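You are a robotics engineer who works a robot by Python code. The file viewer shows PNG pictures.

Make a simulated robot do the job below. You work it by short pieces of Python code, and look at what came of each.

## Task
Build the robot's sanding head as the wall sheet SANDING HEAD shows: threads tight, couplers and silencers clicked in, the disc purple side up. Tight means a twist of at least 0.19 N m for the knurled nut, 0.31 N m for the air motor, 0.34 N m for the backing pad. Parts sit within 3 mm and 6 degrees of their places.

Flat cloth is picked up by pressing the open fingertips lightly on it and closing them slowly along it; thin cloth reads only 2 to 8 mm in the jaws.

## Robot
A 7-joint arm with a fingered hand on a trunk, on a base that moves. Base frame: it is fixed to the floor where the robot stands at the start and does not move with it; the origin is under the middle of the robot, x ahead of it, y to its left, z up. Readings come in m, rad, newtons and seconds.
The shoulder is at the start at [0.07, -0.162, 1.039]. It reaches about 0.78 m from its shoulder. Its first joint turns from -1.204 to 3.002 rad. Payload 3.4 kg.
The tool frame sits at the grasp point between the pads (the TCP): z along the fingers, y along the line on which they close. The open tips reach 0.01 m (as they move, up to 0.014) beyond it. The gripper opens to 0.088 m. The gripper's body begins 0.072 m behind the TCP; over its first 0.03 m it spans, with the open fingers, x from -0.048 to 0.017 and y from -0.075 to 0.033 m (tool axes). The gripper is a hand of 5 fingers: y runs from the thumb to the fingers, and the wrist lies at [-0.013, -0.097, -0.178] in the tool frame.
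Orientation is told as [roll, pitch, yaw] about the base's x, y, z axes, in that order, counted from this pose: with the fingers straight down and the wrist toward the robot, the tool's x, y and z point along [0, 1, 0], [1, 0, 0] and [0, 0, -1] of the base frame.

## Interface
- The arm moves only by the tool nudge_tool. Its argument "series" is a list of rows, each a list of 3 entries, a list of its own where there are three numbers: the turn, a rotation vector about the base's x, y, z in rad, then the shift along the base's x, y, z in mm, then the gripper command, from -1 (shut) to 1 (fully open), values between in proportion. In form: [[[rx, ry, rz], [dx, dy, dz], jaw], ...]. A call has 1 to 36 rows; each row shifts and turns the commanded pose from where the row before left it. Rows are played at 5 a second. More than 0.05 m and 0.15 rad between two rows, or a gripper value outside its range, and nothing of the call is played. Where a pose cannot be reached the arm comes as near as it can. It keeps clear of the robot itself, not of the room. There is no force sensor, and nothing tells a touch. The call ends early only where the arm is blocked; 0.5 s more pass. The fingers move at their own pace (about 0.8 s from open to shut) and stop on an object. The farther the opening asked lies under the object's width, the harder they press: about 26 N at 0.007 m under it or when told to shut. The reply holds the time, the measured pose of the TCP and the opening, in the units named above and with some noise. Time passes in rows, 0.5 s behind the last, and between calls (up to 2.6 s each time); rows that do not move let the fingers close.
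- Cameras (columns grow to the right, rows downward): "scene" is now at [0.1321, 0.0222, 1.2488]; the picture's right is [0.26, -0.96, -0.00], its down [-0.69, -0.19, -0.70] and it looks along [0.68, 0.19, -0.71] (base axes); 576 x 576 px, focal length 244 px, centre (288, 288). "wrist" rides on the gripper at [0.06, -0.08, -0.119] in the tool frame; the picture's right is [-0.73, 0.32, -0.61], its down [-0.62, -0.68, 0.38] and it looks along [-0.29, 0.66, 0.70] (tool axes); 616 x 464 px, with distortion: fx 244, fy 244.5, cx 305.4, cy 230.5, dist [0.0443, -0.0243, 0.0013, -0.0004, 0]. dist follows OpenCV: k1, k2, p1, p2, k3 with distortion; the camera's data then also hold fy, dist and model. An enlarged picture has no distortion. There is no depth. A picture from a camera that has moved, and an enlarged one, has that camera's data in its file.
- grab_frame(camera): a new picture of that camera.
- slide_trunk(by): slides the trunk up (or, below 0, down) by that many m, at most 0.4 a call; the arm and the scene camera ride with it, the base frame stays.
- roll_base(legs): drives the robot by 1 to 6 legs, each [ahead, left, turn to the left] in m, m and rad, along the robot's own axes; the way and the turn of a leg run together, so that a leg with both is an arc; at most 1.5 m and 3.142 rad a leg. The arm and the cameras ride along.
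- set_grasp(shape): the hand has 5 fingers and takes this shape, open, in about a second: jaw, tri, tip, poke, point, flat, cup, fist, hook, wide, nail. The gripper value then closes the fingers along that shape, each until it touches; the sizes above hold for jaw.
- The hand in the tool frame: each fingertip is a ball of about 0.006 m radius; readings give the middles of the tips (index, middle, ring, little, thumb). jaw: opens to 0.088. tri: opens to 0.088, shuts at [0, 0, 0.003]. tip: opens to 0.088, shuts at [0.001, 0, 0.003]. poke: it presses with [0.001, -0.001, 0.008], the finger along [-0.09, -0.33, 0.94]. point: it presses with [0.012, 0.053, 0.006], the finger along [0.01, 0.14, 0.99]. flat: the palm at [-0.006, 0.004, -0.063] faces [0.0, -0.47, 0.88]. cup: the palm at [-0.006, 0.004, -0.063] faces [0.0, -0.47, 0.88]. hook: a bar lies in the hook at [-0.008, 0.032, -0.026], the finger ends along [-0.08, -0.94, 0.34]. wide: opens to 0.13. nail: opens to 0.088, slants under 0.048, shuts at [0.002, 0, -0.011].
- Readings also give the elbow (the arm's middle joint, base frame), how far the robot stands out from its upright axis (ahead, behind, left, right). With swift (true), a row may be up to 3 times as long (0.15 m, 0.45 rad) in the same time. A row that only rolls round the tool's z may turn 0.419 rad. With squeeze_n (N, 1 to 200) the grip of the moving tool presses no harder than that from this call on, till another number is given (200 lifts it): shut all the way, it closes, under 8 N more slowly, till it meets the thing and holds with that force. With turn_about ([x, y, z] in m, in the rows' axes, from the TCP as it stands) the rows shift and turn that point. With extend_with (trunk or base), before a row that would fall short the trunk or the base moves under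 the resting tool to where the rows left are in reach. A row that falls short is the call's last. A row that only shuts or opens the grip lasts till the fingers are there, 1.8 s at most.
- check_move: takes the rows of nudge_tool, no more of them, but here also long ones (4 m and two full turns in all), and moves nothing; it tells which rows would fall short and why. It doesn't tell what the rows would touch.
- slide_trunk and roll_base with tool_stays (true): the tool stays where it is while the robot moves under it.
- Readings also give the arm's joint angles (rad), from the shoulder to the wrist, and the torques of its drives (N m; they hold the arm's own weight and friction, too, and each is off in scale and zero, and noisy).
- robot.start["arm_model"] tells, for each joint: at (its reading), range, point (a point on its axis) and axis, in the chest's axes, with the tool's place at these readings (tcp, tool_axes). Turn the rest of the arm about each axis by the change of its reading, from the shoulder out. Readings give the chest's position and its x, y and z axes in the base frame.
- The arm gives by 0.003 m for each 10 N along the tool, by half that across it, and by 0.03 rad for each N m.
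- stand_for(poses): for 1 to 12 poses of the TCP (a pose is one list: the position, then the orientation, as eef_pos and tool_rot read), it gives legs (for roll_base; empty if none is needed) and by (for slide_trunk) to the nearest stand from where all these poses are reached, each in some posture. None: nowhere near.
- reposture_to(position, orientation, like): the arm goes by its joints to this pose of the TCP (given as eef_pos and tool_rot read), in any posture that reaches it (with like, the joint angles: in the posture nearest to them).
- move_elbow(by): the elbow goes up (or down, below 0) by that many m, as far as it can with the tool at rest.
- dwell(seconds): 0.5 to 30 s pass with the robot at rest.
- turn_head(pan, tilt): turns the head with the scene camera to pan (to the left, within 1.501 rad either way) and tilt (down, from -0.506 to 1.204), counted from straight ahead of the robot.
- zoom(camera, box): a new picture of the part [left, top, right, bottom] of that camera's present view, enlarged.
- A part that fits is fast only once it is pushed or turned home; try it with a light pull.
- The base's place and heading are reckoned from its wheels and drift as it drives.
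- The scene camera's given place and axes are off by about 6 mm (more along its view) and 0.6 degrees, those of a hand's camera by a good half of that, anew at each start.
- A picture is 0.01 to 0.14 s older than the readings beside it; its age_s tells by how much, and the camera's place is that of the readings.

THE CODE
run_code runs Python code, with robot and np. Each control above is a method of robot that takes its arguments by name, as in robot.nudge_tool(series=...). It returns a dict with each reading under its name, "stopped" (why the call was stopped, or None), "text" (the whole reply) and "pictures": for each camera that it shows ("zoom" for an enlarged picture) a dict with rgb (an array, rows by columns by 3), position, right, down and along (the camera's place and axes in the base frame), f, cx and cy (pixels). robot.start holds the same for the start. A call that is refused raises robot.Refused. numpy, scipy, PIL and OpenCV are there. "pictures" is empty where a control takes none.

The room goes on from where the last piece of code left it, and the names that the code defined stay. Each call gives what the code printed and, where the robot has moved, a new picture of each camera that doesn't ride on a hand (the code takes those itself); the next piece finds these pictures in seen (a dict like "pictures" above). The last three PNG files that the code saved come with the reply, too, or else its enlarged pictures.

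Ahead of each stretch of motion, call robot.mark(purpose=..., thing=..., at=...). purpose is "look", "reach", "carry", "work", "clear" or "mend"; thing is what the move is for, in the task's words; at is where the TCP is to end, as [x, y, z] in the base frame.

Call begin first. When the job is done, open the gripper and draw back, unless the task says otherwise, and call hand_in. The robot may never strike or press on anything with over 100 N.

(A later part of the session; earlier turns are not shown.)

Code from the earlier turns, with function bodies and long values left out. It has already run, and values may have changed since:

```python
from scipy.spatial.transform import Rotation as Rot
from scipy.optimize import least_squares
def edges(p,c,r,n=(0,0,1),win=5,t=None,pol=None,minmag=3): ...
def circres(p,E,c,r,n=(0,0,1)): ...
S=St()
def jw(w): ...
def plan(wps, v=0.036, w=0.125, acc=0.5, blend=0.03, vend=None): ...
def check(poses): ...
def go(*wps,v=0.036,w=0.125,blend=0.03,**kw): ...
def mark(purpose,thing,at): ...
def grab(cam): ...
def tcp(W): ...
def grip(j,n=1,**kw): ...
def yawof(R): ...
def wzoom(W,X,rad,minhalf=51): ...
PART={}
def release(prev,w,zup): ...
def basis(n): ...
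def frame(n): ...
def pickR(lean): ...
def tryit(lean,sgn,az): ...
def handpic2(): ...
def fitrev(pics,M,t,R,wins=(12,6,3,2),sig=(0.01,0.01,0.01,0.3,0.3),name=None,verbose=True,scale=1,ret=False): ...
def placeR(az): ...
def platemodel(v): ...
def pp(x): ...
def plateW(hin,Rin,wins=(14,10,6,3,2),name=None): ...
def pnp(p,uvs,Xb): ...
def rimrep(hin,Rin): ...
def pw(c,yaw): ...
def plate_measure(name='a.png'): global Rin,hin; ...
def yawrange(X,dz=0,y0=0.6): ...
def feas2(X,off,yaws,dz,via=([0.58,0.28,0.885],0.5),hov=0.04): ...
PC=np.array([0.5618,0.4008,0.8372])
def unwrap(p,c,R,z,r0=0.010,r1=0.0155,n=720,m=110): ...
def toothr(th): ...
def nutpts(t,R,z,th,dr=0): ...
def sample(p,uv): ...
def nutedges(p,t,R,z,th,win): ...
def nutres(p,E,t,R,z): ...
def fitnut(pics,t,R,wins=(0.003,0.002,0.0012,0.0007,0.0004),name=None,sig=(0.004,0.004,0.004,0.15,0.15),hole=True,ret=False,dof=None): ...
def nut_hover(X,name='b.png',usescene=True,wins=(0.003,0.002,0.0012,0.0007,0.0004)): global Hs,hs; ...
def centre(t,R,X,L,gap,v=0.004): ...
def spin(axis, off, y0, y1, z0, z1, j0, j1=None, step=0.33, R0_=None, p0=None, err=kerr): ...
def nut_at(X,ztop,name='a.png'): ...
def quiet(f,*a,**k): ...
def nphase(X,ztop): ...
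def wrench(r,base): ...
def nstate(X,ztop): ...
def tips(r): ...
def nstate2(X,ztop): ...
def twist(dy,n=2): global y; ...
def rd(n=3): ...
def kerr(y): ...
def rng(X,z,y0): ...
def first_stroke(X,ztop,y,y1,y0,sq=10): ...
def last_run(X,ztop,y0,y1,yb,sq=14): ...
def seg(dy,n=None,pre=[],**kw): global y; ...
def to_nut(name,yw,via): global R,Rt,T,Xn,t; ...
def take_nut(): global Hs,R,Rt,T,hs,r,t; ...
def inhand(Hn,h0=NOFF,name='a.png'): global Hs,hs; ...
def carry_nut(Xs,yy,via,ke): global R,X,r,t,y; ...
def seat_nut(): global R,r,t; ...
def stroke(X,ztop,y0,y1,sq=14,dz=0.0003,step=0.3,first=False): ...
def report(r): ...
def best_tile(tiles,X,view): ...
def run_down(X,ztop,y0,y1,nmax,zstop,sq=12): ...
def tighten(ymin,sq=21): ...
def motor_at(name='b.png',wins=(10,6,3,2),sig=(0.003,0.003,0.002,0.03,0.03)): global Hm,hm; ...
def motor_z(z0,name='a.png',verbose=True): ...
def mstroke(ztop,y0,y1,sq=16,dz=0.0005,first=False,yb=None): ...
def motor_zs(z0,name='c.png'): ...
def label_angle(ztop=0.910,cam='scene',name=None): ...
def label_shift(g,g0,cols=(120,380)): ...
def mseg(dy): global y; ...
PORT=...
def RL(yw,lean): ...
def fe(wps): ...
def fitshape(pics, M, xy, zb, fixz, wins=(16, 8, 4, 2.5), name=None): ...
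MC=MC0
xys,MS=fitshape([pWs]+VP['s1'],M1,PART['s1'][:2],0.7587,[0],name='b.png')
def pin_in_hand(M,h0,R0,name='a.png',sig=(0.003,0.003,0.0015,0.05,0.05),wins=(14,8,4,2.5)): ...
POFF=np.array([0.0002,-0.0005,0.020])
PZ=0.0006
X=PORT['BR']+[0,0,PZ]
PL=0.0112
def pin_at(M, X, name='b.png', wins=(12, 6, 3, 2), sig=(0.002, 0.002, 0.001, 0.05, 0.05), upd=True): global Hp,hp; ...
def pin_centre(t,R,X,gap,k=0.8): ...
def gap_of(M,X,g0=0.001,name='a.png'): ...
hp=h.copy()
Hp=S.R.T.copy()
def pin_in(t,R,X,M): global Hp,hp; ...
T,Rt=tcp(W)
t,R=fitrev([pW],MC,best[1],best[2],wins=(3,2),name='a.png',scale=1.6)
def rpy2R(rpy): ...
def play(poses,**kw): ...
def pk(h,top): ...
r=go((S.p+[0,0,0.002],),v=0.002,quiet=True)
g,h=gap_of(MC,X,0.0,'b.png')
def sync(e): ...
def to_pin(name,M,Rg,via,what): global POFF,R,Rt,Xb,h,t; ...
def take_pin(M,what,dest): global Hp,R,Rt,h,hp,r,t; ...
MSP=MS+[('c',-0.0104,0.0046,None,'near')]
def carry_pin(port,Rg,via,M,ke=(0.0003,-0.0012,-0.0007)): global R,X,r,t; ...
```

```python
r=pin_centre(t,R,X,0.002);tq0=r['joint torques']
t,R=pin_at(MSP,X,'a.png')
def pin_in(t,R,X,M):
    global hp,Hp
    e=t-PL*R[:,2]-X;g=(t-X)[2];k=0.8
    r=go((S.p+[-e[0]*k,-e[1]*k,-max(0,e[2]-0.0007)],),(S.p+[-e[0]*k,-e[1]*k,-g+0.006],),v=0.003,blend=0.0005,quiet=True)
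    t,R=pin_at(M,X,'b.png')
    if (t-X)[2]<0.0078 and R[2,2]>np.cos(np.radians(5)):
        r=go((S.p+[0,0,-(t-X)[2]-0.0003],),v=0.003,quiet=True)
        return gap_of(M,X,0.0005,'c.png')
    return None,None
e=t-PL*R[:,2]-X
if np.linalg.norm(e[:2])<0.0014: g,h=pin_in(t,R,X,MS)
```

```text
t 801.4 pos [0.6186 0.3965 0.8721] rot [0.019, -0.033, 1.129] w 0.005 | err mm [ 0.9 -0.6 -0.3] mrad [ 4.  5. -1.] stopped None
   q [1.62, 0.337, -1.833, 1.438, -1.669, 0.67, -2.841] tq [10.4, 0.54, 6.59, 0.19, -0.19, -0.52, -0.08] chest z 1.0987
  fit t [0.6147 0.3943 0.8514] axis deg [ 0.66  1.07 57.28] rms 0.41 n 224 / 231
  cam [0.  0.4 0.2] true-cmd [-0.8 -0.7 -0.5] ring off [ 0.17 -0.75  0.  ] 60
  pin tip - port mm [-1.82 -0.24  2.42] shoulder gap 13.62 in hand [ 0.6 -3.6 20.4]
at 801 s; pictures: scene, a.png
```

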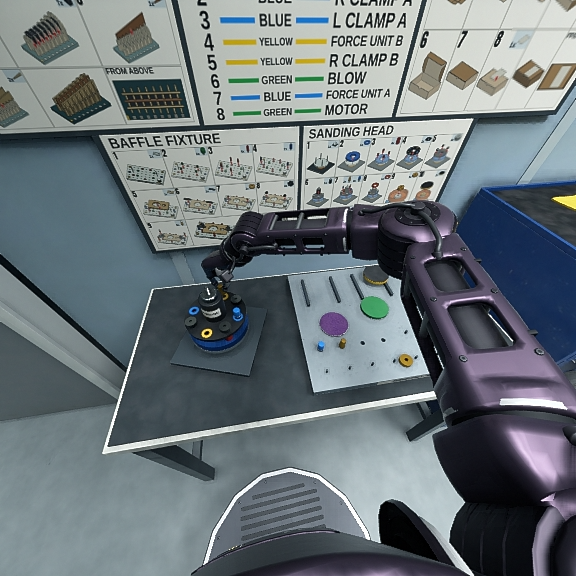

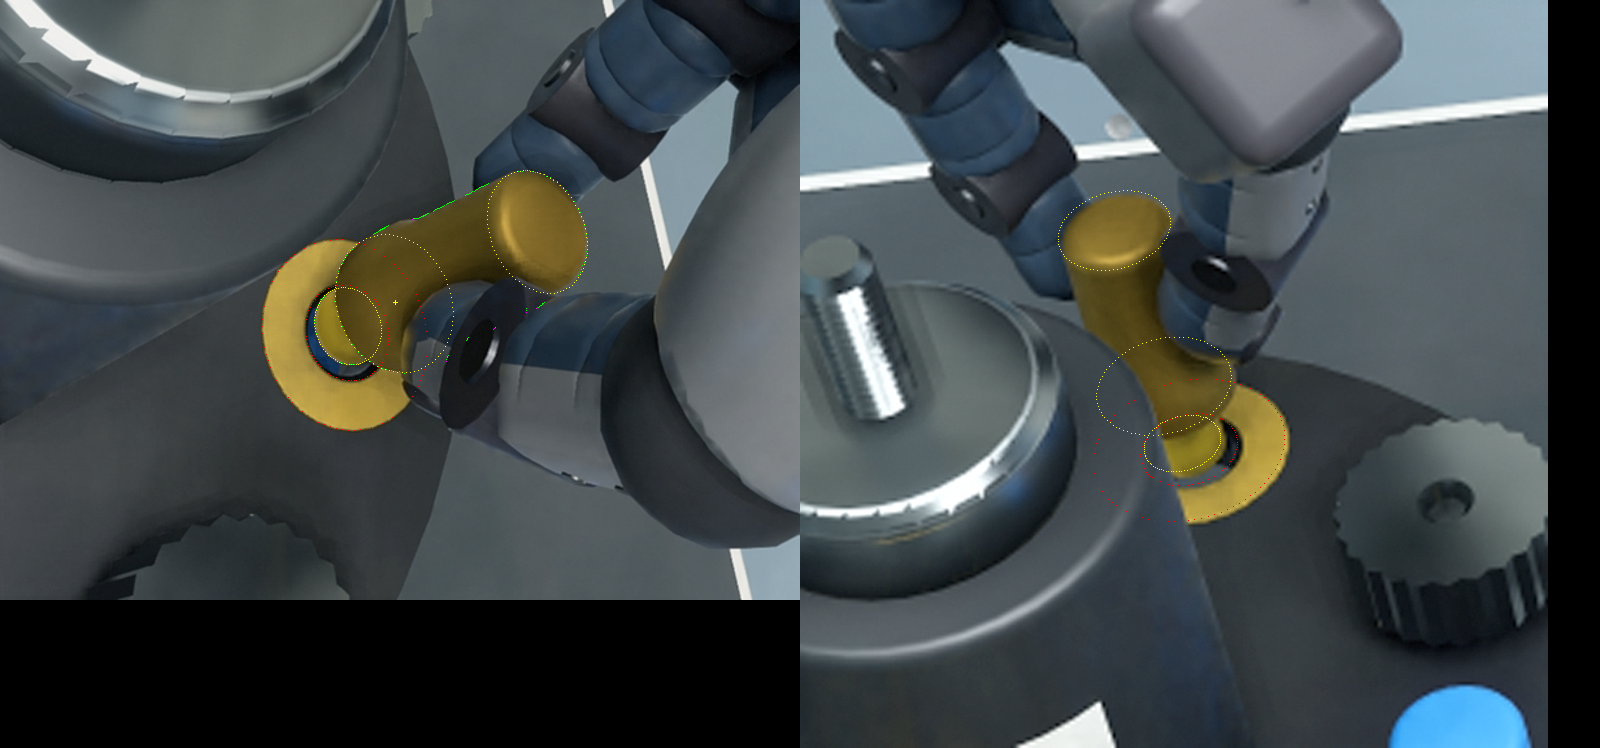

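```python
r=go((S.p+[0.0018,0.0002,-0.0012],),v=0.002,quiet=True)
t,R=pin_at(MSP,X,'a.png');e=t-PL*R[:,2]-X
if np.linalg.norm(e[:2])<0.0012: g,h=pin_in(t,R,X,MS)
```

```text
fit t [0.6135 0.3925 0.8523] axis deg [ 2.68  2.78 57.17] rms 0.6 n 193 / 201
  cam [-0.8  0.3 -0.3] true-cmd [-1.5 -1.1 -0.4] ring off [ 0.11 -0.71  0.  ] 61
  pin tip - port mm [-3.42 -2.43  3.36] shoulder gap 14.53 in hand [ 2.1 -6.  18.3]
at 802 s; pictures: scene, a.png
```

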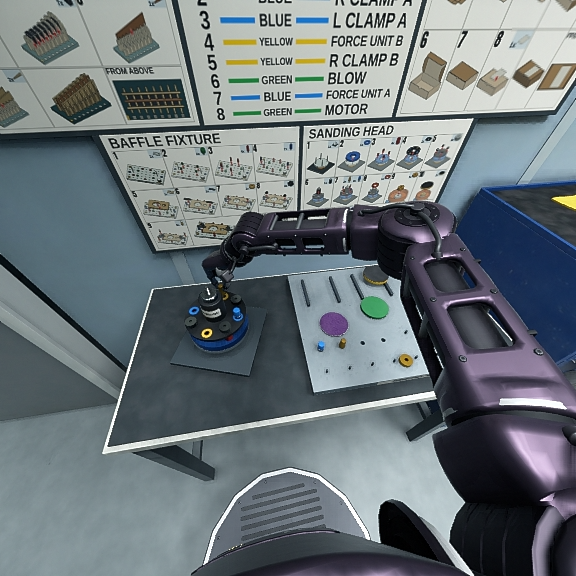

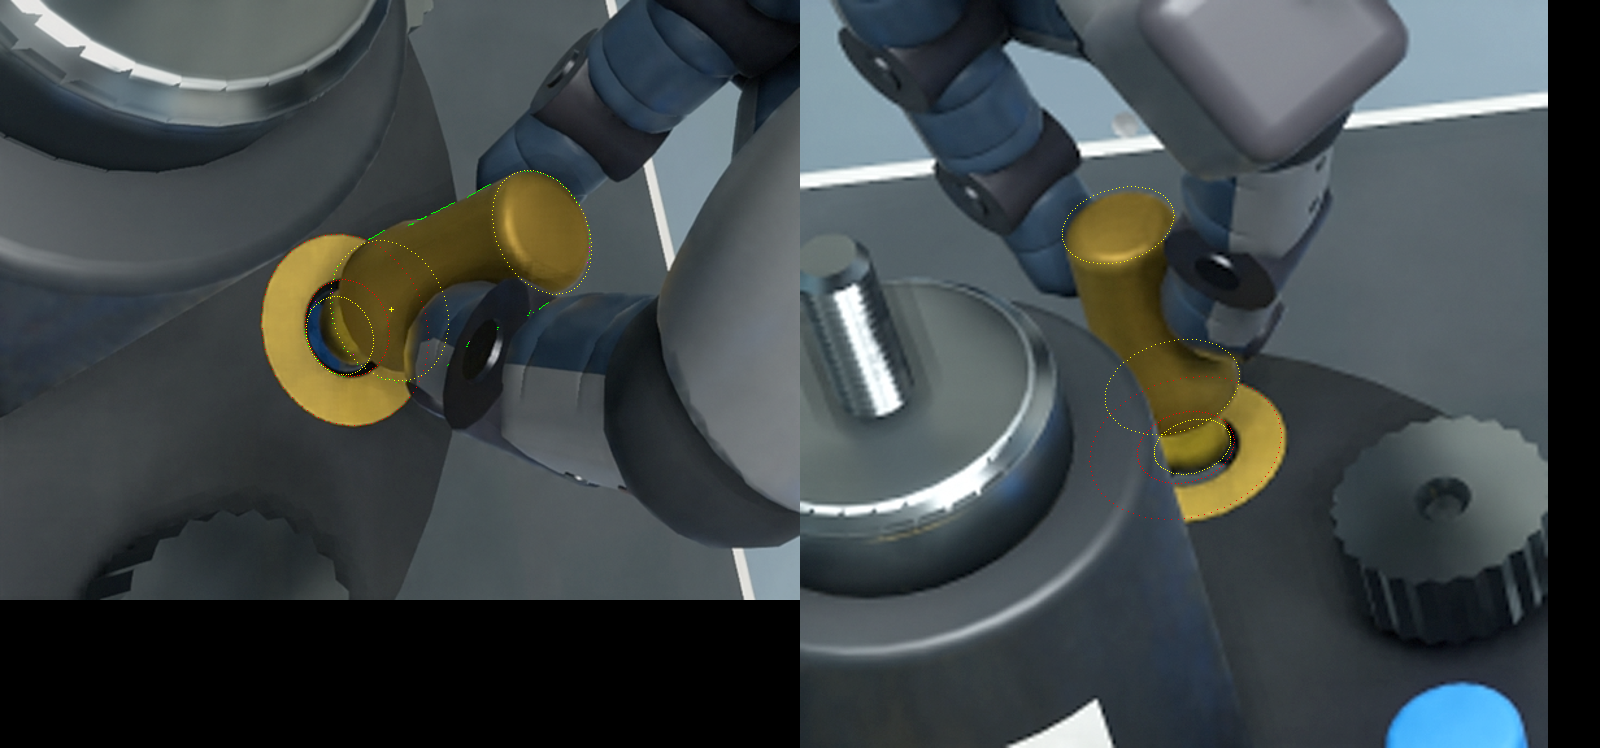

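```python
hp=np.array([0.0006,-0.0036,0.0204]);a=np.array([np.radians(0.66),np.radians(1.07),1]);Hp=S.R.T@Rot.from_rotvec(np.cross([0,0,1],a)).as_matrix()
t,R=pin_at(MS,X,'a.png',wins=(5,3,2),sig=(0.0005,0.0005,0.0005,0.01,0.01));e=t-PL*R[:,2]-X
if np.linalg.norm(e[:2])<0.0014: g,h=pin_in(t,R,X,MS)
```

```text
fit t [0.6157 0.394  0.8506] axis deg [ 0.25  0.95 57.29] rms 0.5 n 189 / 189
  cam [-0.8  0.3 -0.3] true-cmd [-1.5 -1.1 -0.4] ring off [ 0.13 -0.7   0.  ] 61
  pin tip - port mm [-0.73 -0.54  1.61] shoulder gap 12.81 in hand [ 0.7 -3.7 20.1]
  fit t [0.6158 0.3945 0.8441] axis deg [-0.1   2.31 57.25] rms 0.57 n 179 / 188
  cam [0.3 0.8 1.5] true-cmd [-1.1 -0.3 -0.6] ring off [ 0.17 -0.56  0.  ] 62
  pin tip - port mm [-0.59 -0.29 -4.87] shoulder gap 6.32 in hand [ 1.2 -4.7 19.6]
  gap mm 0.07 xy [-0.01  0.07] tilt [-0.  0.] in hand [ 0.9 -3.8 20.9] true-cmd [-1.2 -1.1  1.1] [[1.1, 5.6, 3.7], [0.6, -11.9, 3.0]] (array([-0. ,  1.7,  3.3]), np.float64(0.19))
at 805 s; pictures: scene, a.png, b.png, c.png
```

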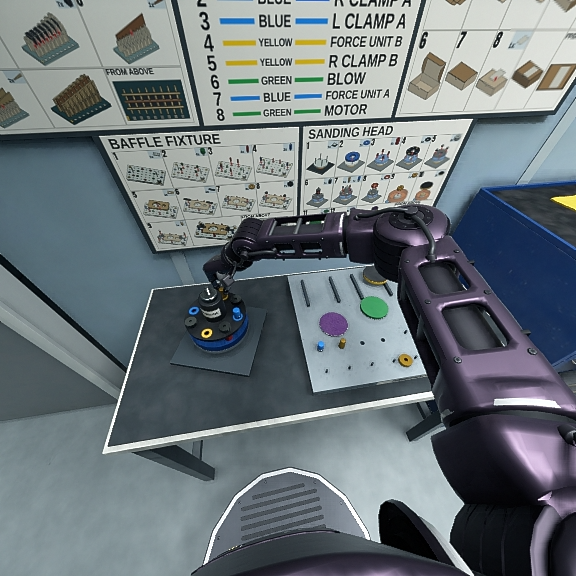

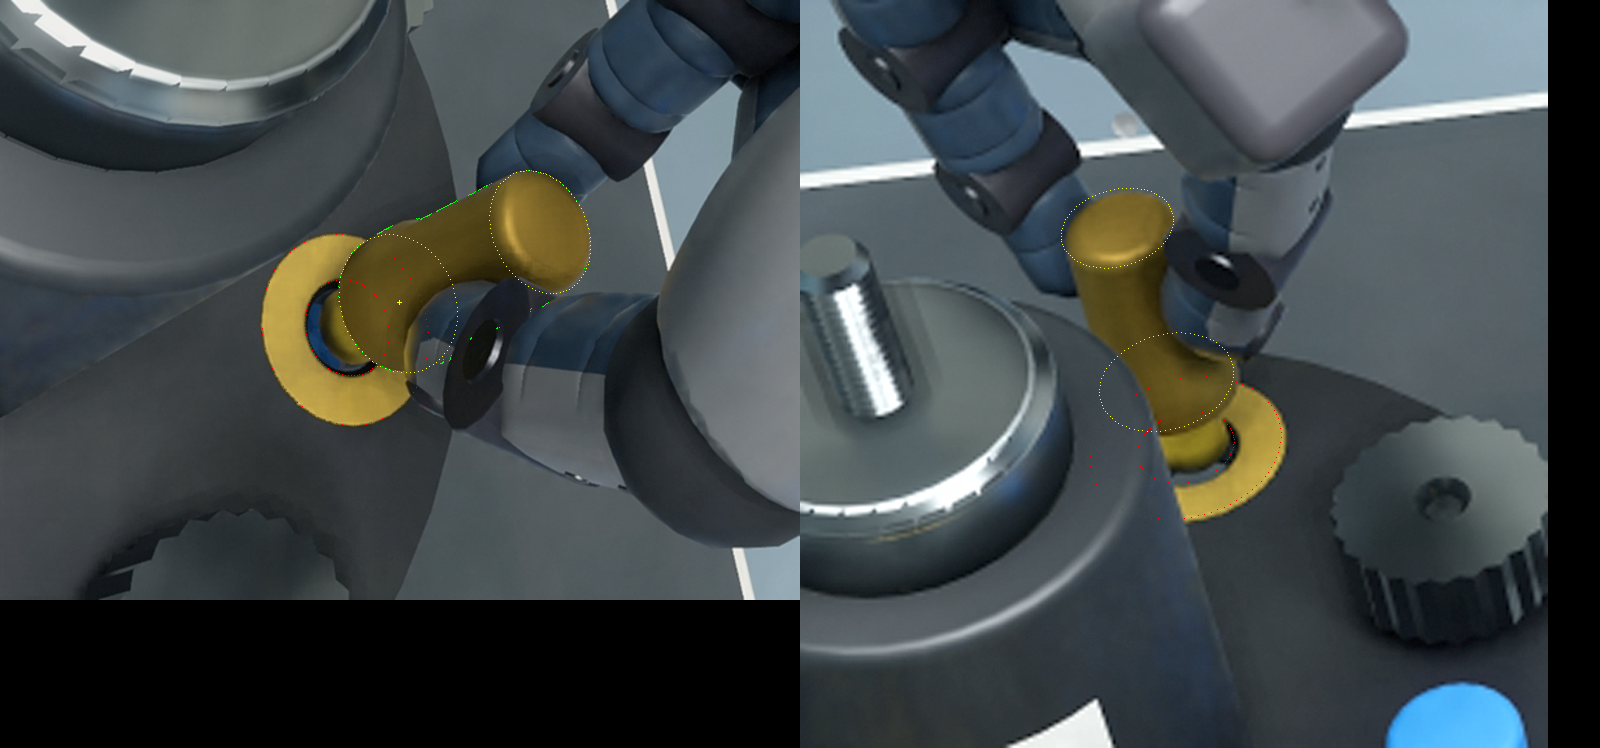

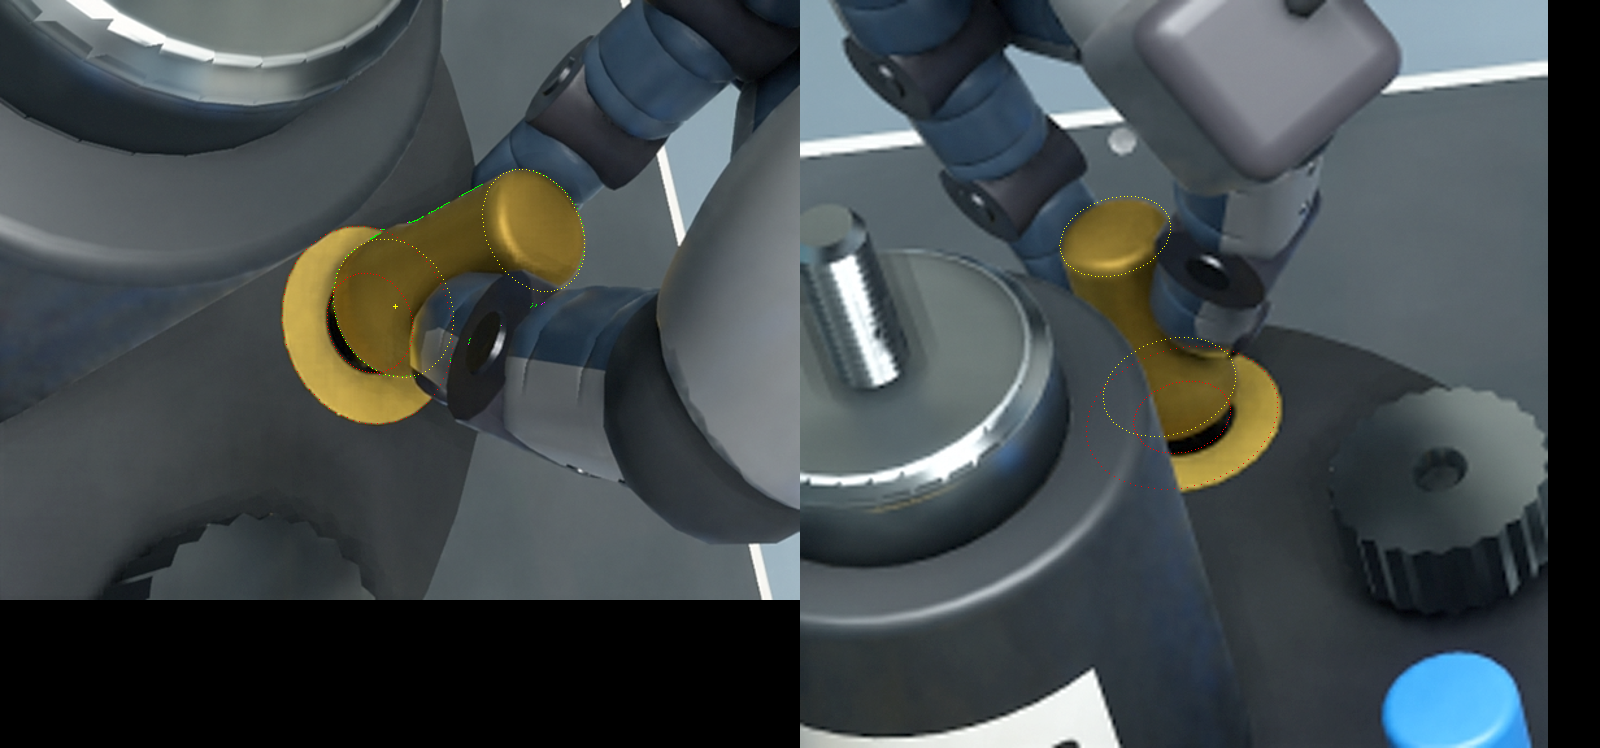

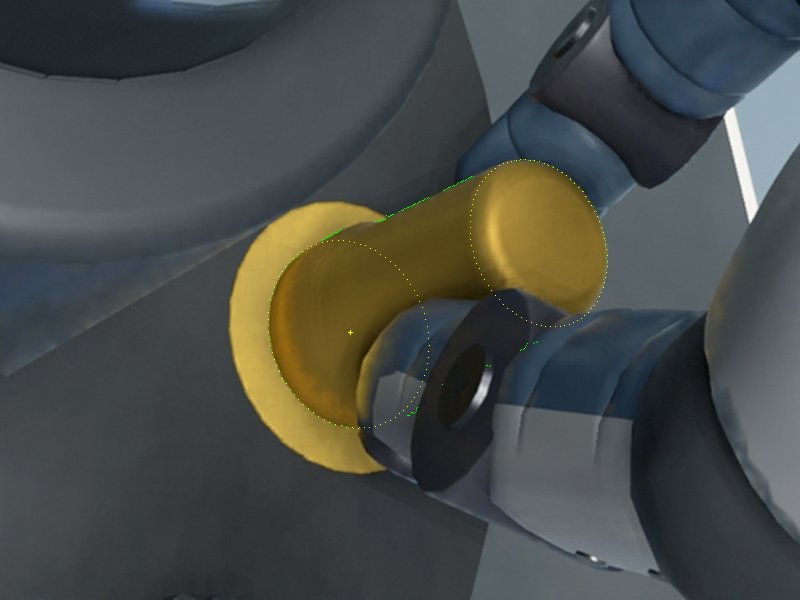

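```python
BALL=np.array([0.0018,0.0012,0.003])
def poke_ready(M,hgt,X,h,what,Rn=None,loaded=0.0015):
    global tq0
    mark('work',what,X+[0,0,hgt+0.008])
    play([(S.p,S.R,jw(0.024))],quiet=True)
    top=S.p+S.R@h+[0,0,hgt+loaded];Rn=S.R if Rn is None else Rn   # in commanded coordinates
    P=top+[0,0,0.0055+0.007]-Rn@BALL
    go((S.p+[0,0,0.012],),(P,Rn),v=0.009,blend=0.003,quiet=True)
    r=robot.set_grasp(shape='poke');S.j=1;S.last=r;tq0=r['joint torques'];print(np.round(np.array(r['fingertips'])*1000,1).tolist())
    g,h=gap_of(M,X,0.0,'a.png');return h
def poke_press(M,hgt,X,h,over=0.0095):
    top=S.p+S.R@h+[0,0,hgt];P=top+[0,0,0.0058]-S.R@BALL;ydir=S.R[:,1].copy();ydir[2]=0
    print('press from',np.round((S.p-P)*1000,1))
    r=go((P+[0,0,0.003],),(P-[0,0,0.003],),(P-[0,0,over]-0.0012*ydir,),v=0.003,blend=0.001,squeeze_n=200,quiet=True)
    g,h2=gap_of(M,X,0.0,'b.png');return P
def pull_check(M,hgt,X,P,Rn=None):
    global tq0
    Rn=S.R if Rn is None else Rn
    top=P+S.R@BALL-[0,0,0.0058];PIN=np.array([-0.0005,-0.0015,0.003])
    G=top-[0,0,0.0085]-Rn@PIN
    go((P+[0,0,0.002],),(G+[0,0,0.020],Rn),v=0.007,blend=0.002,quiet=True)
    r=robot.set_grasp(shape='tip');S.j=1;S.last=r;tq0=r['joint torques']
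    g,h=gap_of(M,X,0.0,'c.png');G=S.p+S.R@h+[0,0,hgt-0.0085]-S.R@PIN
    r=go((G+[0,0,0.010],None,jw(0.028)),(G,None,jw(0.024)),v=0.005,blend=0.002,quiet=True);tq0=r['joint torques']
    r=grip(-1,squeeze_n=2.2,quiet=True);g0_,h0=gap_of(M,X,0.0,'c.png')
    r=go((S.p+[0,0,0.002],),v=0.002,quiet=True);g1,h1=gap_of(M,X,0.0,'c.png');return g1-g0_
h=poke_ready(MS,0.0277,X,h,'silencer')
P=poke_press(MS,0.0277,X,h)
```

```text
[[2.1, 3.1, 3.5], [-7.5, -1.2, -38.7], [-21.2, -6.0, -40.9], [-32.5, -7.6, -45.9], [8.9, 0.9, -32.5]]
  gap mm 0.06 xy [-0.    0.01] tilt [ 0. -0.] in hand [ 0.8 -0.6 42.3] true-cmd [-1.4 -0.5 -1.3] [[2.1, 3.1, 3.5], [8.9, 0.9, -32.5]] (array([0., 0., 0.]), np.float64(0.0))
press from [-0.2  0.8  5.8]
  gap mm 0.04 xy [-0.    0.04] tilt [-0.  0.] in hand [ 2.2 -0.5 35. ] true-cmd [-0.1  0.7  6.7] [[2.5, -0.9, 1.2], [5.1, -3.2, -35.4]] (array([ 2.3, -4.4, 10.1]), np.float64(-0.07))
at 811 s; pictures: scene, a.png, b.png
```

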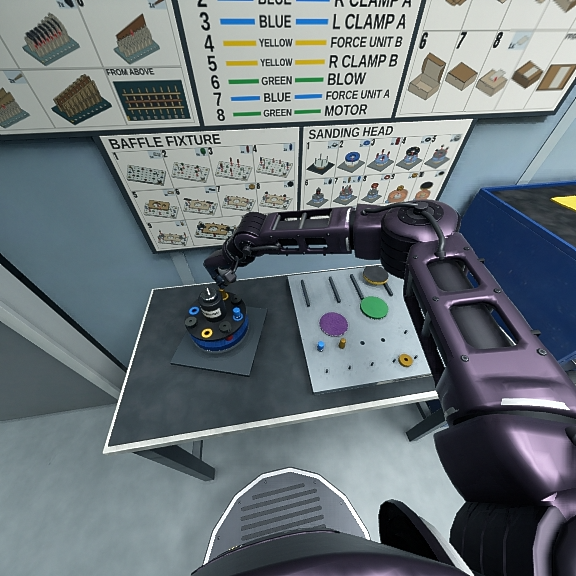

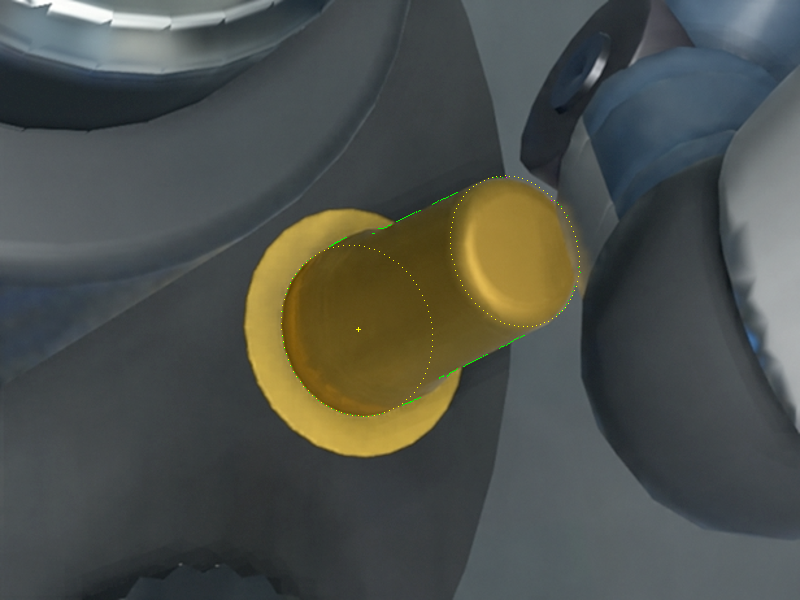

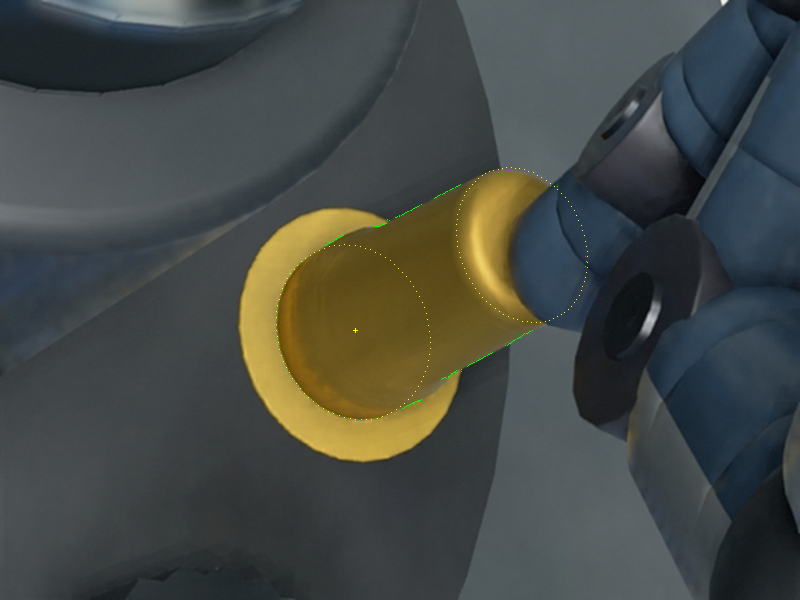

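```python
r=go((S.p-[0,0,0.004],),v=0.003,quiet=True);g,h=gap_of(MS,X,0.0,'b.png')
print('lifted',pull_check(MS,0.0277,X,P))
```

```text
gap mm 0.07 xy [-0.    0.01] tilt [-0.  0.] in hand [ 2.2 -0.9 34.8] true-cmd [ 0.   0.7 10.6] [[2.5, -0.9, 1.2], [5.1, -3.2, -35.4]] (array([ 2.1, -5.1, 17.3]), np.float64(-0.1))
  gap mm -0.08 xy [0.   0.02] tilt [-0.  0.] in hand [-0.2 -2.7 43.1] true-cmd [-0.6 -0.8 -0.5] [[-0.3, 49.0, 1.6], [0.0, -46.6, 2.3]] (array([0., 0., 0.]), np.float64(0.0))
  gap mm -0.54 xy [0.31 0.28] tilt [-0.  0.] in hand [-1.1 -1.2 22.4] true-cmd [-1.  -1.2 -0.7] [[1.1, 10.9, 4.0], [0.2, -11.3, 2.8]] (array([ 0.1, -0.6, -0.8]), np.float64(0.05))
  gap mm -0.48 xy [0.27 0.24] tilt [-0.  0.] in hand [-0.8 -1.3 23.1] true-cmd [-0.8 -1.3 -2. ] [[0.9, 9.1, 3.5], [0.7, -12.9, 3.2]] (array([-0.2,  0.2, -2.8]), np.float64(0.07))
lifted 6.103781493882465e-05
at 819 s; pictures: scene, b.png, c.png
```

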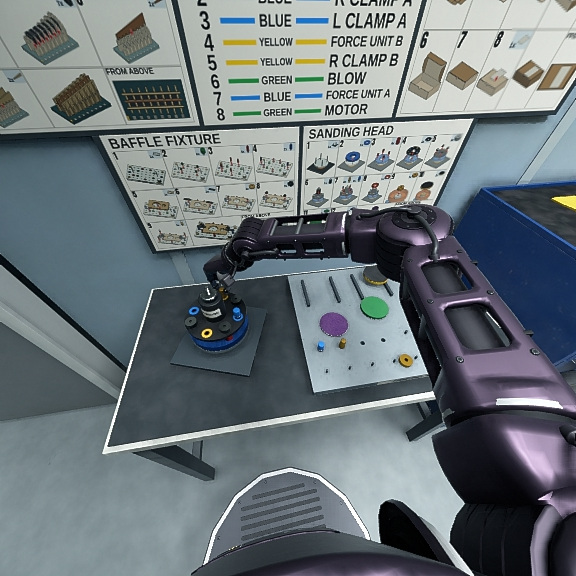

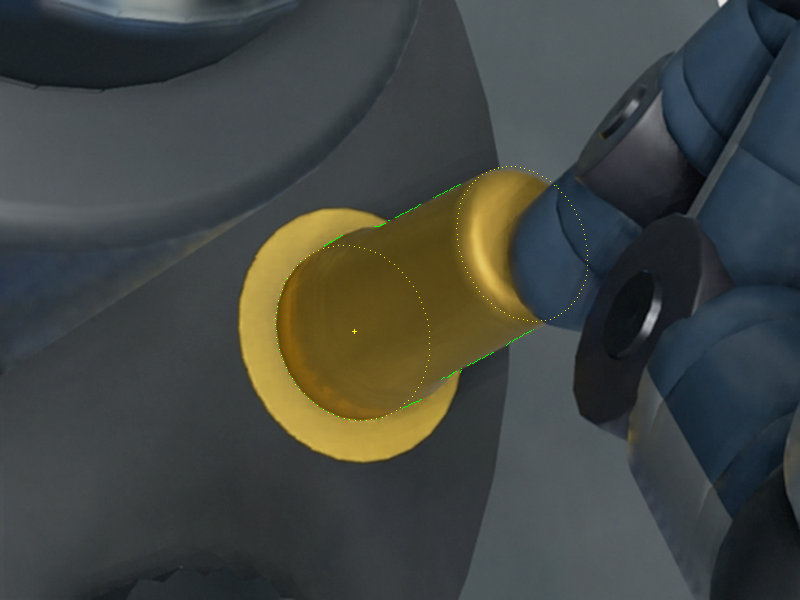

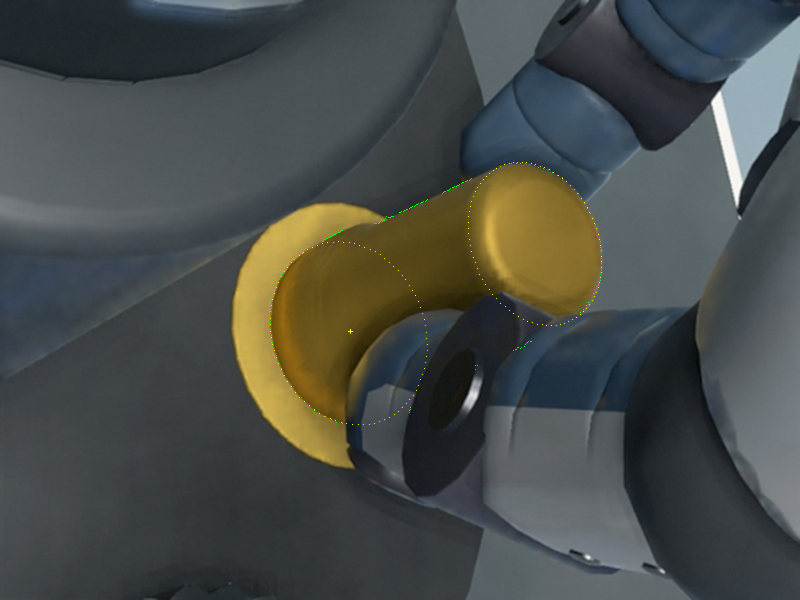

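```python
release('silencer',0.028,0.90)
sync([-0.001,-0.0012,-0.0007])
ok=to_pin('s1',MS,RL(1.0,20),[(S.p+[0.004,-0.004,0.036],),([0.62,0.26,0.90],RL(1.05,5))],'silencer')
```

```text
None
t 823.9 pos [0.5338 0.0939 0.7964] rot [-0.346, -0.004, 1.0] w 0.0273 | err mm [ 2.3 -0.7 -1.8] mrad [5. 0. 0.] stopped None
   q [1.527, 1.248, -2.098, 2.306, -2.74, 0.773, -2.426] tq [5.1, -0.25, 5.34, 1.9, -0.33, -0.16, -0.03] chest z 1.1012
  fit t [0.5336 0.0917 0.7585] axis deg [ 1.12  0.16 57.28] rms 0.41 n 263 / 271
in hand [12.3 -1.4 35.9] [[-0.1, 21.3, 4.3], [-0.2, -20.9, 2.2]]
at 824 s; pictures: scene, a.png
```

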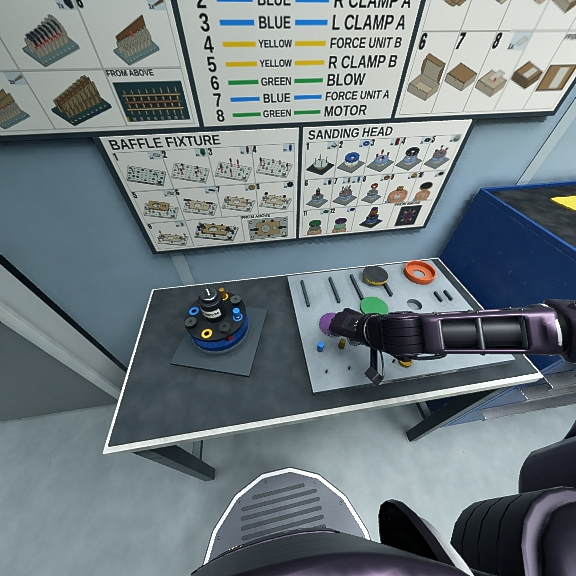

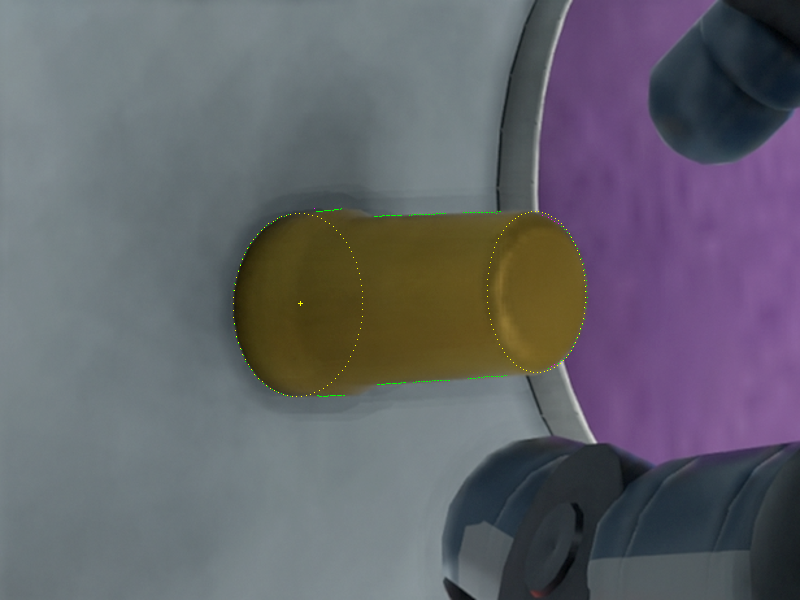

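```python
take_pin(MS,'silencer',PORT['YN']+[0,0,0.023])
```

```text
fit t [0.5331 0.0924 0.7588] axis deg [ 1.83  0.07 57.27] rms 0.53 n 249 / 268
in hand [ 5.8 -1.4 21.3] [[0.3, 18.1, 2.8], [0.3, -18.4, 3.4]]
  fit t [0.5323 0.0924 0.7604] axis deg [ 1.24  0.87 57.28] rms 0.64 n 191 / 199
in hand [ 5.9 -1.7 20.3] [[-0.4, 10.3, 4.0], [-0.3, -12.5, 3.7]]
t 828.7 pos [0.5326 0.0944 0.8032] rot [-0.342, -0.006, 1.0] w 0.0086 | err mm [ 2.  -0.5 -0.9] mrad [9. 3. 0.] stopped None
   q [1.536, 1.257, -2.084, 2.321, -2.714, 0.787, -2.445] tq [5.0, -0.34, 5.19, 2.31, -0.5, -0.13, 0.07] chest z 1.1012
  fit t [0.5336 0.0915 0.7816] axis deg [ 2.31  0.93 57.24] rms 0.57 n 194 / 204
in hand [ 5.9 -1.3 21.3] [[1.2, 10.4, 3.2], [-0.3, -12.5, 3.7]]
at 829 s; pictures: scene, a.png, b.png, c.png
```

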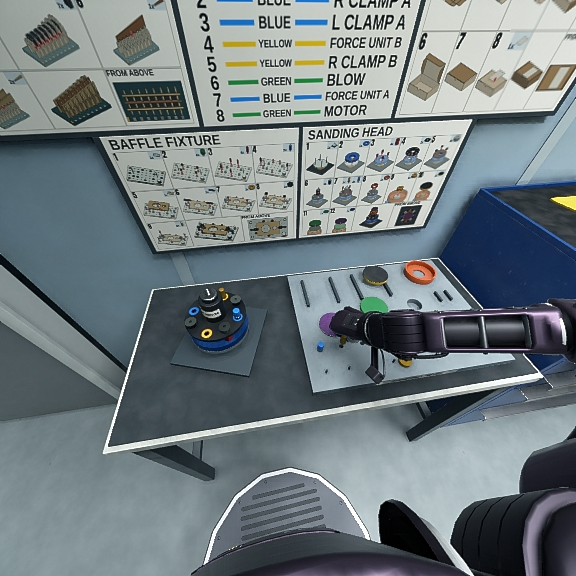

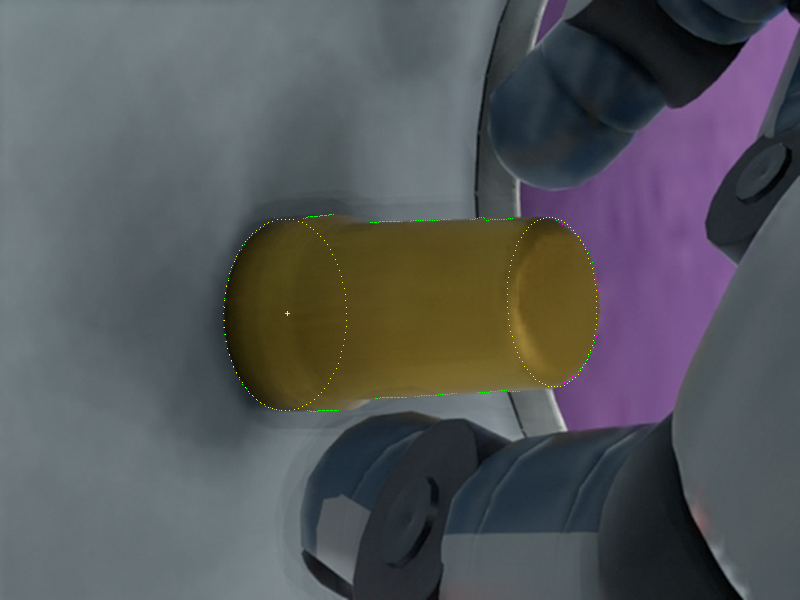

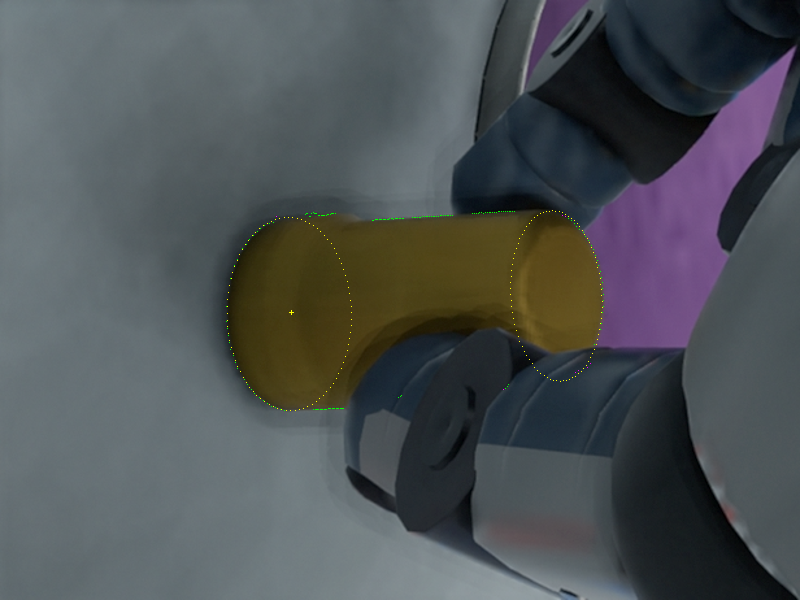

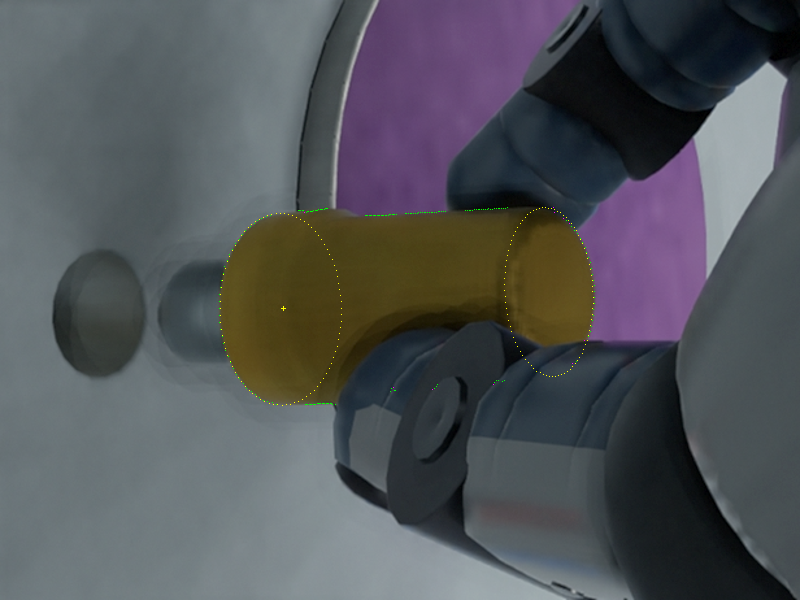

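```python
W=grab('wrist');T,Rt=tcp(W);t0_=T+Rt@hp;pW=wzoom(W,t0_+[0,0,0.008],0.022)
for dz_ in (0,0.0003,0.0006,0.0009):
    M_=[m if i!=1 else ('c',m[1]+dz_,m[2],m[3],m[4]) for i,m in enumerate(MS)];fitrev([pW],M_,t0_,Rt@Hp,wins=(6,3,2),sig=(0.002,0.002,0.001,0.05,0.05))
a_,b_,_=basis(np.array([0,0,1.]));v=pW['position']-t0_;az=np.arctan2(v@b_,v@a_);Ru=Rt@Hp
E=edges(pW,t0_-0.0108*Ru[:,2],0.0044,Ru[:,2],12,az+np.linspace(-1.3,1.3,30),None,2)
s=least_squares(lambda x:circres(pW,E,t0_-x[0]*Ru[:,2],x[1],Ru[:,2]),[0.0108,0.0044],loss='cauchy',x_scale=1e-3);print('pin',s.x,len(E),np.std(s.fun))
# clearance of the leaning hand from the motor
HP=np.array([[-0.007,-0.003,-0.042],[-0.021,-0.006,-0.047],[-0.031,-0.007,-0.053],[-0.009,0.015,-0.034],[-0.024,0.015,-0.037],[-0.037,0.012,-0.045],[-0.040,0.025,-0.06],[-0.040,0.02,-0.08],[-0.04,-0.02,-0.08],[-0.005,-0.03,-0.04],[-0.012,-0.035,-0.06]])
def motor_clear(P,Rh,rad=0.009):
    q=P+HP@Rh.T;rr=np.linalg.norm(q[:,:2]-PC[:2],axis=1);out=[]
    for R_,zt in ((0.026,0.8985),(0.018,0.910),(0.004,0.9306)):out.append(np.hypot(np.maximum(rr-R_,0),np.maximum(q[:,2]-zt,0)))
    return np.round((np.min(out,0)-rad)*1000)
print(motor_clear(PORT['YN']+[0,0,0.022],RL(1.6,20)),motor_clear(PORT['BL']+[0,0,0.021],RL(0.25,20)))
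```

```text
fit t [0.5337 0.0915 0.7815] axis deg [ 2.56  1.02 57.23] rms 0.55 n 197 / 200
  fit t [0.5341 0.0916 0.7812] axis deg [ 1.24  0.9  57.28] rms 0.46 n 198 / 200
  fit t [0.5345 0.0916 0.781 ] axis deg [-0.36  0.75 57.29] rms 0.43 n 195 / 199
  fit t [0.5345 0.0916 0.7808] axis deg [ 0.71  0.97 57.28] rms 0.38 n 173 / 174
pin [0.0108 0.0038] 30 4.6922233942645715
[27. 19. 18. 27. 15. 12. 28. 42. 36. 32. 39.] [26. 17. 17. 30. 19. 15. 34. 45. 32. 26. 33.]
at 829 s; pictures: 2794_zoom.png
```

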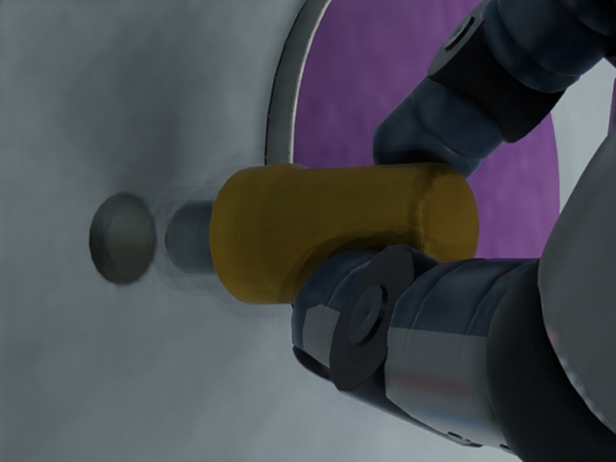

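```python
MS2=[m if i!=1 else ('c',m[1]+0.0005,m[2],m[3],m[4]) for i,m in enumerate(MS)]
t,R=fitrev([pW],MS2,t0_,Rt@Hp,wins=(6,3,2),sig=(0.002,0.002,0.001,0.05,0.05));hp,Hp=Rt.T@(t-T),Rt.T@R
carry_pin('YN',RL(1.55,20),lambda p0,Ph,Rh:[(p0+[-0.005,0.02,0.05],),([0.495,0.27,0.897],RL(1.25,20)),(Ph+[-0.014,-0.03,0.02],Rh)],MS2)
```

```text
fit t [0.5343 0.0916 0.7811] axis deg [ 0.01  0.75 57.29] rms 0.41 n 194 / 200
None
t 832.5 pos [0.5061 0.4094 0.8791] rot [-0.335, -0.017, 1.548] w 0.0074 | err mm [ 1.3  0.4 -0.2] mrad [ 2.  4. -2.] stopped None
   q [1.681, 0.325, -1.857, 1.943, -2.199, 0.806, -2.628] tq [8.95, 0.6, 6.62, 0.41, -0.44, -0.2, 0.05] chest z 1.0946
0.0074
  fit t [0.5071 0.4079 0.8562] axis deg [ 0.47 -0.17 57.29] rms 0.44 n 192 / 197
  cam [-1.3 -0.2 -1.3] true-cmd [ 0.8 -0.8 -0.7] ring off [-0.01  0.11  0.  ] 79
  pin tip - port mm [-0.14  0.7   7.16] shoulder gap 18.36 in hand [ 5.9 -0.7 21.7]
at 832 s; pictures: scene, b.png
```

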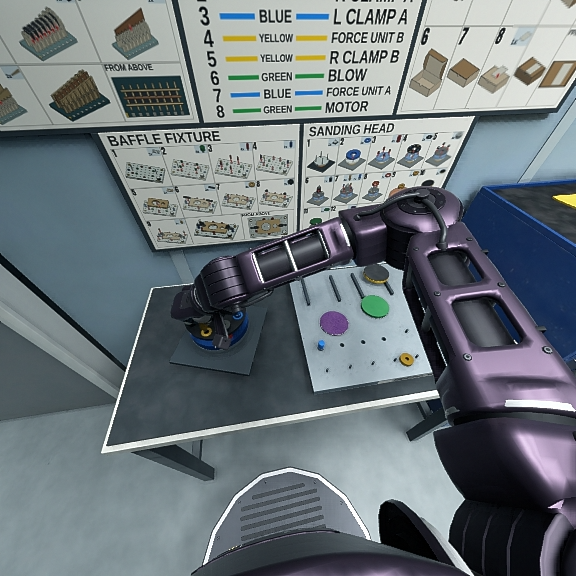

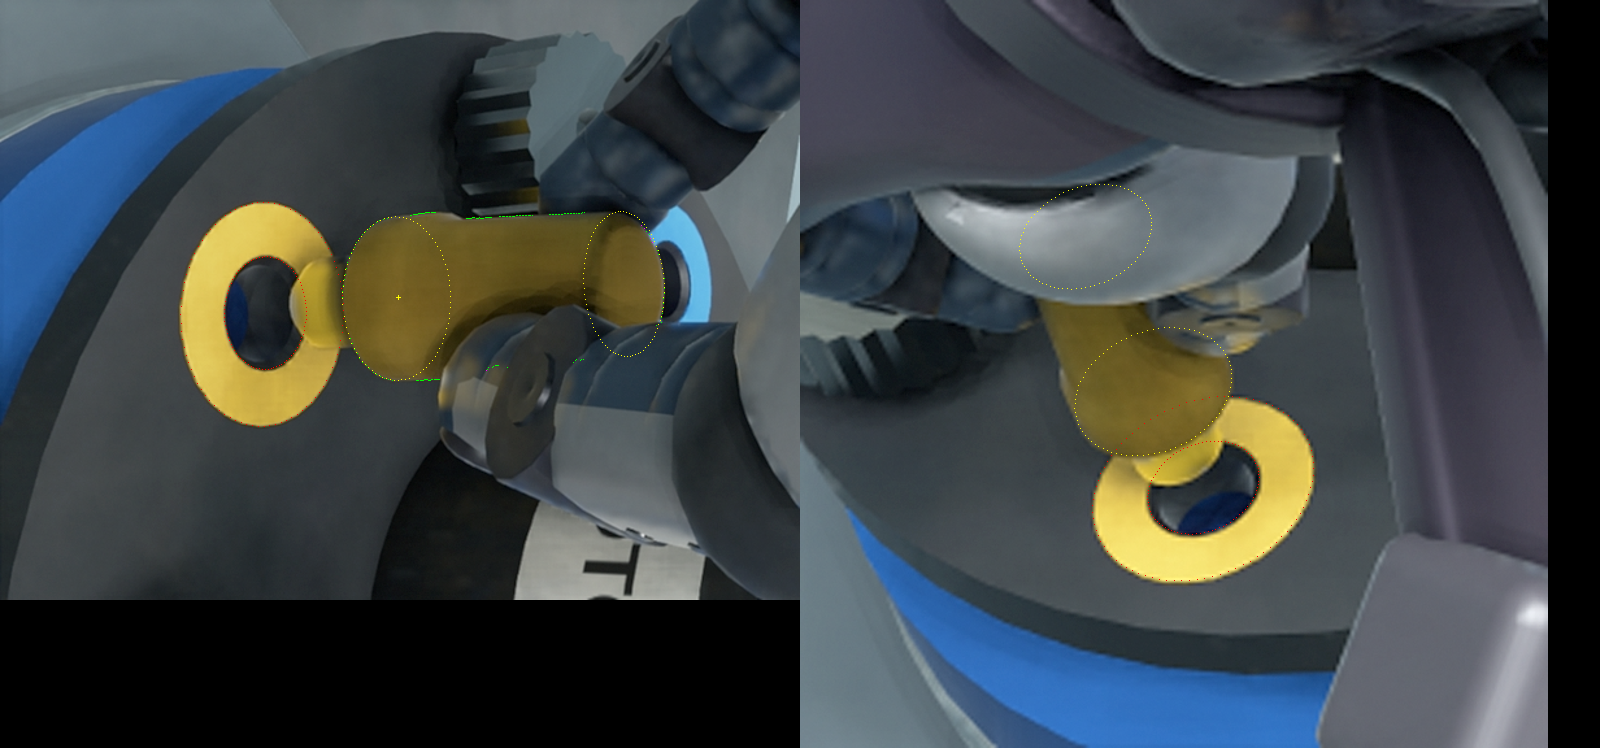

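```python
r=pin_centre(t,R,X,0.002,k=0.6);tq0=r['joint torques']
t,R=pin_at(MS2,X,'a.png',wins=(6,3,2));e=t-PL*R[:,2]-X
g,h=None,None
if np.linalg.norm(e[:2])<0.0014: g,h=pin_in(t,R,X,MS2)
```

```text
t 833.8 pos [0.5075 0.4079 0.874 ] rot [-0.345, -0.018, 1.547] w 0.009 | err mm [ 2.8 -0.8 -0.1] mrad [ 4. -1. -3.] stopped None
   q [1.667, 0.326, -1.861, 1.946, -2.231, 0.808, -2.618] tq [8.9, 0.54, 6.78, 0.34, -0.37, -0.28, 0.04] chest z 1.0946
  fit t [0.5077 0.4062 0.8516] axis deg [-1.78  0.49 57.27] rms 0.4 n 193 / 195
  cam [-1.5 -0.4  0.1] true-cmd [ 1.2 -1.4 -0.9] ring off [-0.05  0.09  0.  ] 72
  pin tip - port mm [ 0.84 -1.13  2.65] shoulder gap 13.84 in hand [ 5.5 -1.4 20.9]
at 834 s; pictures: scene, a.png
```

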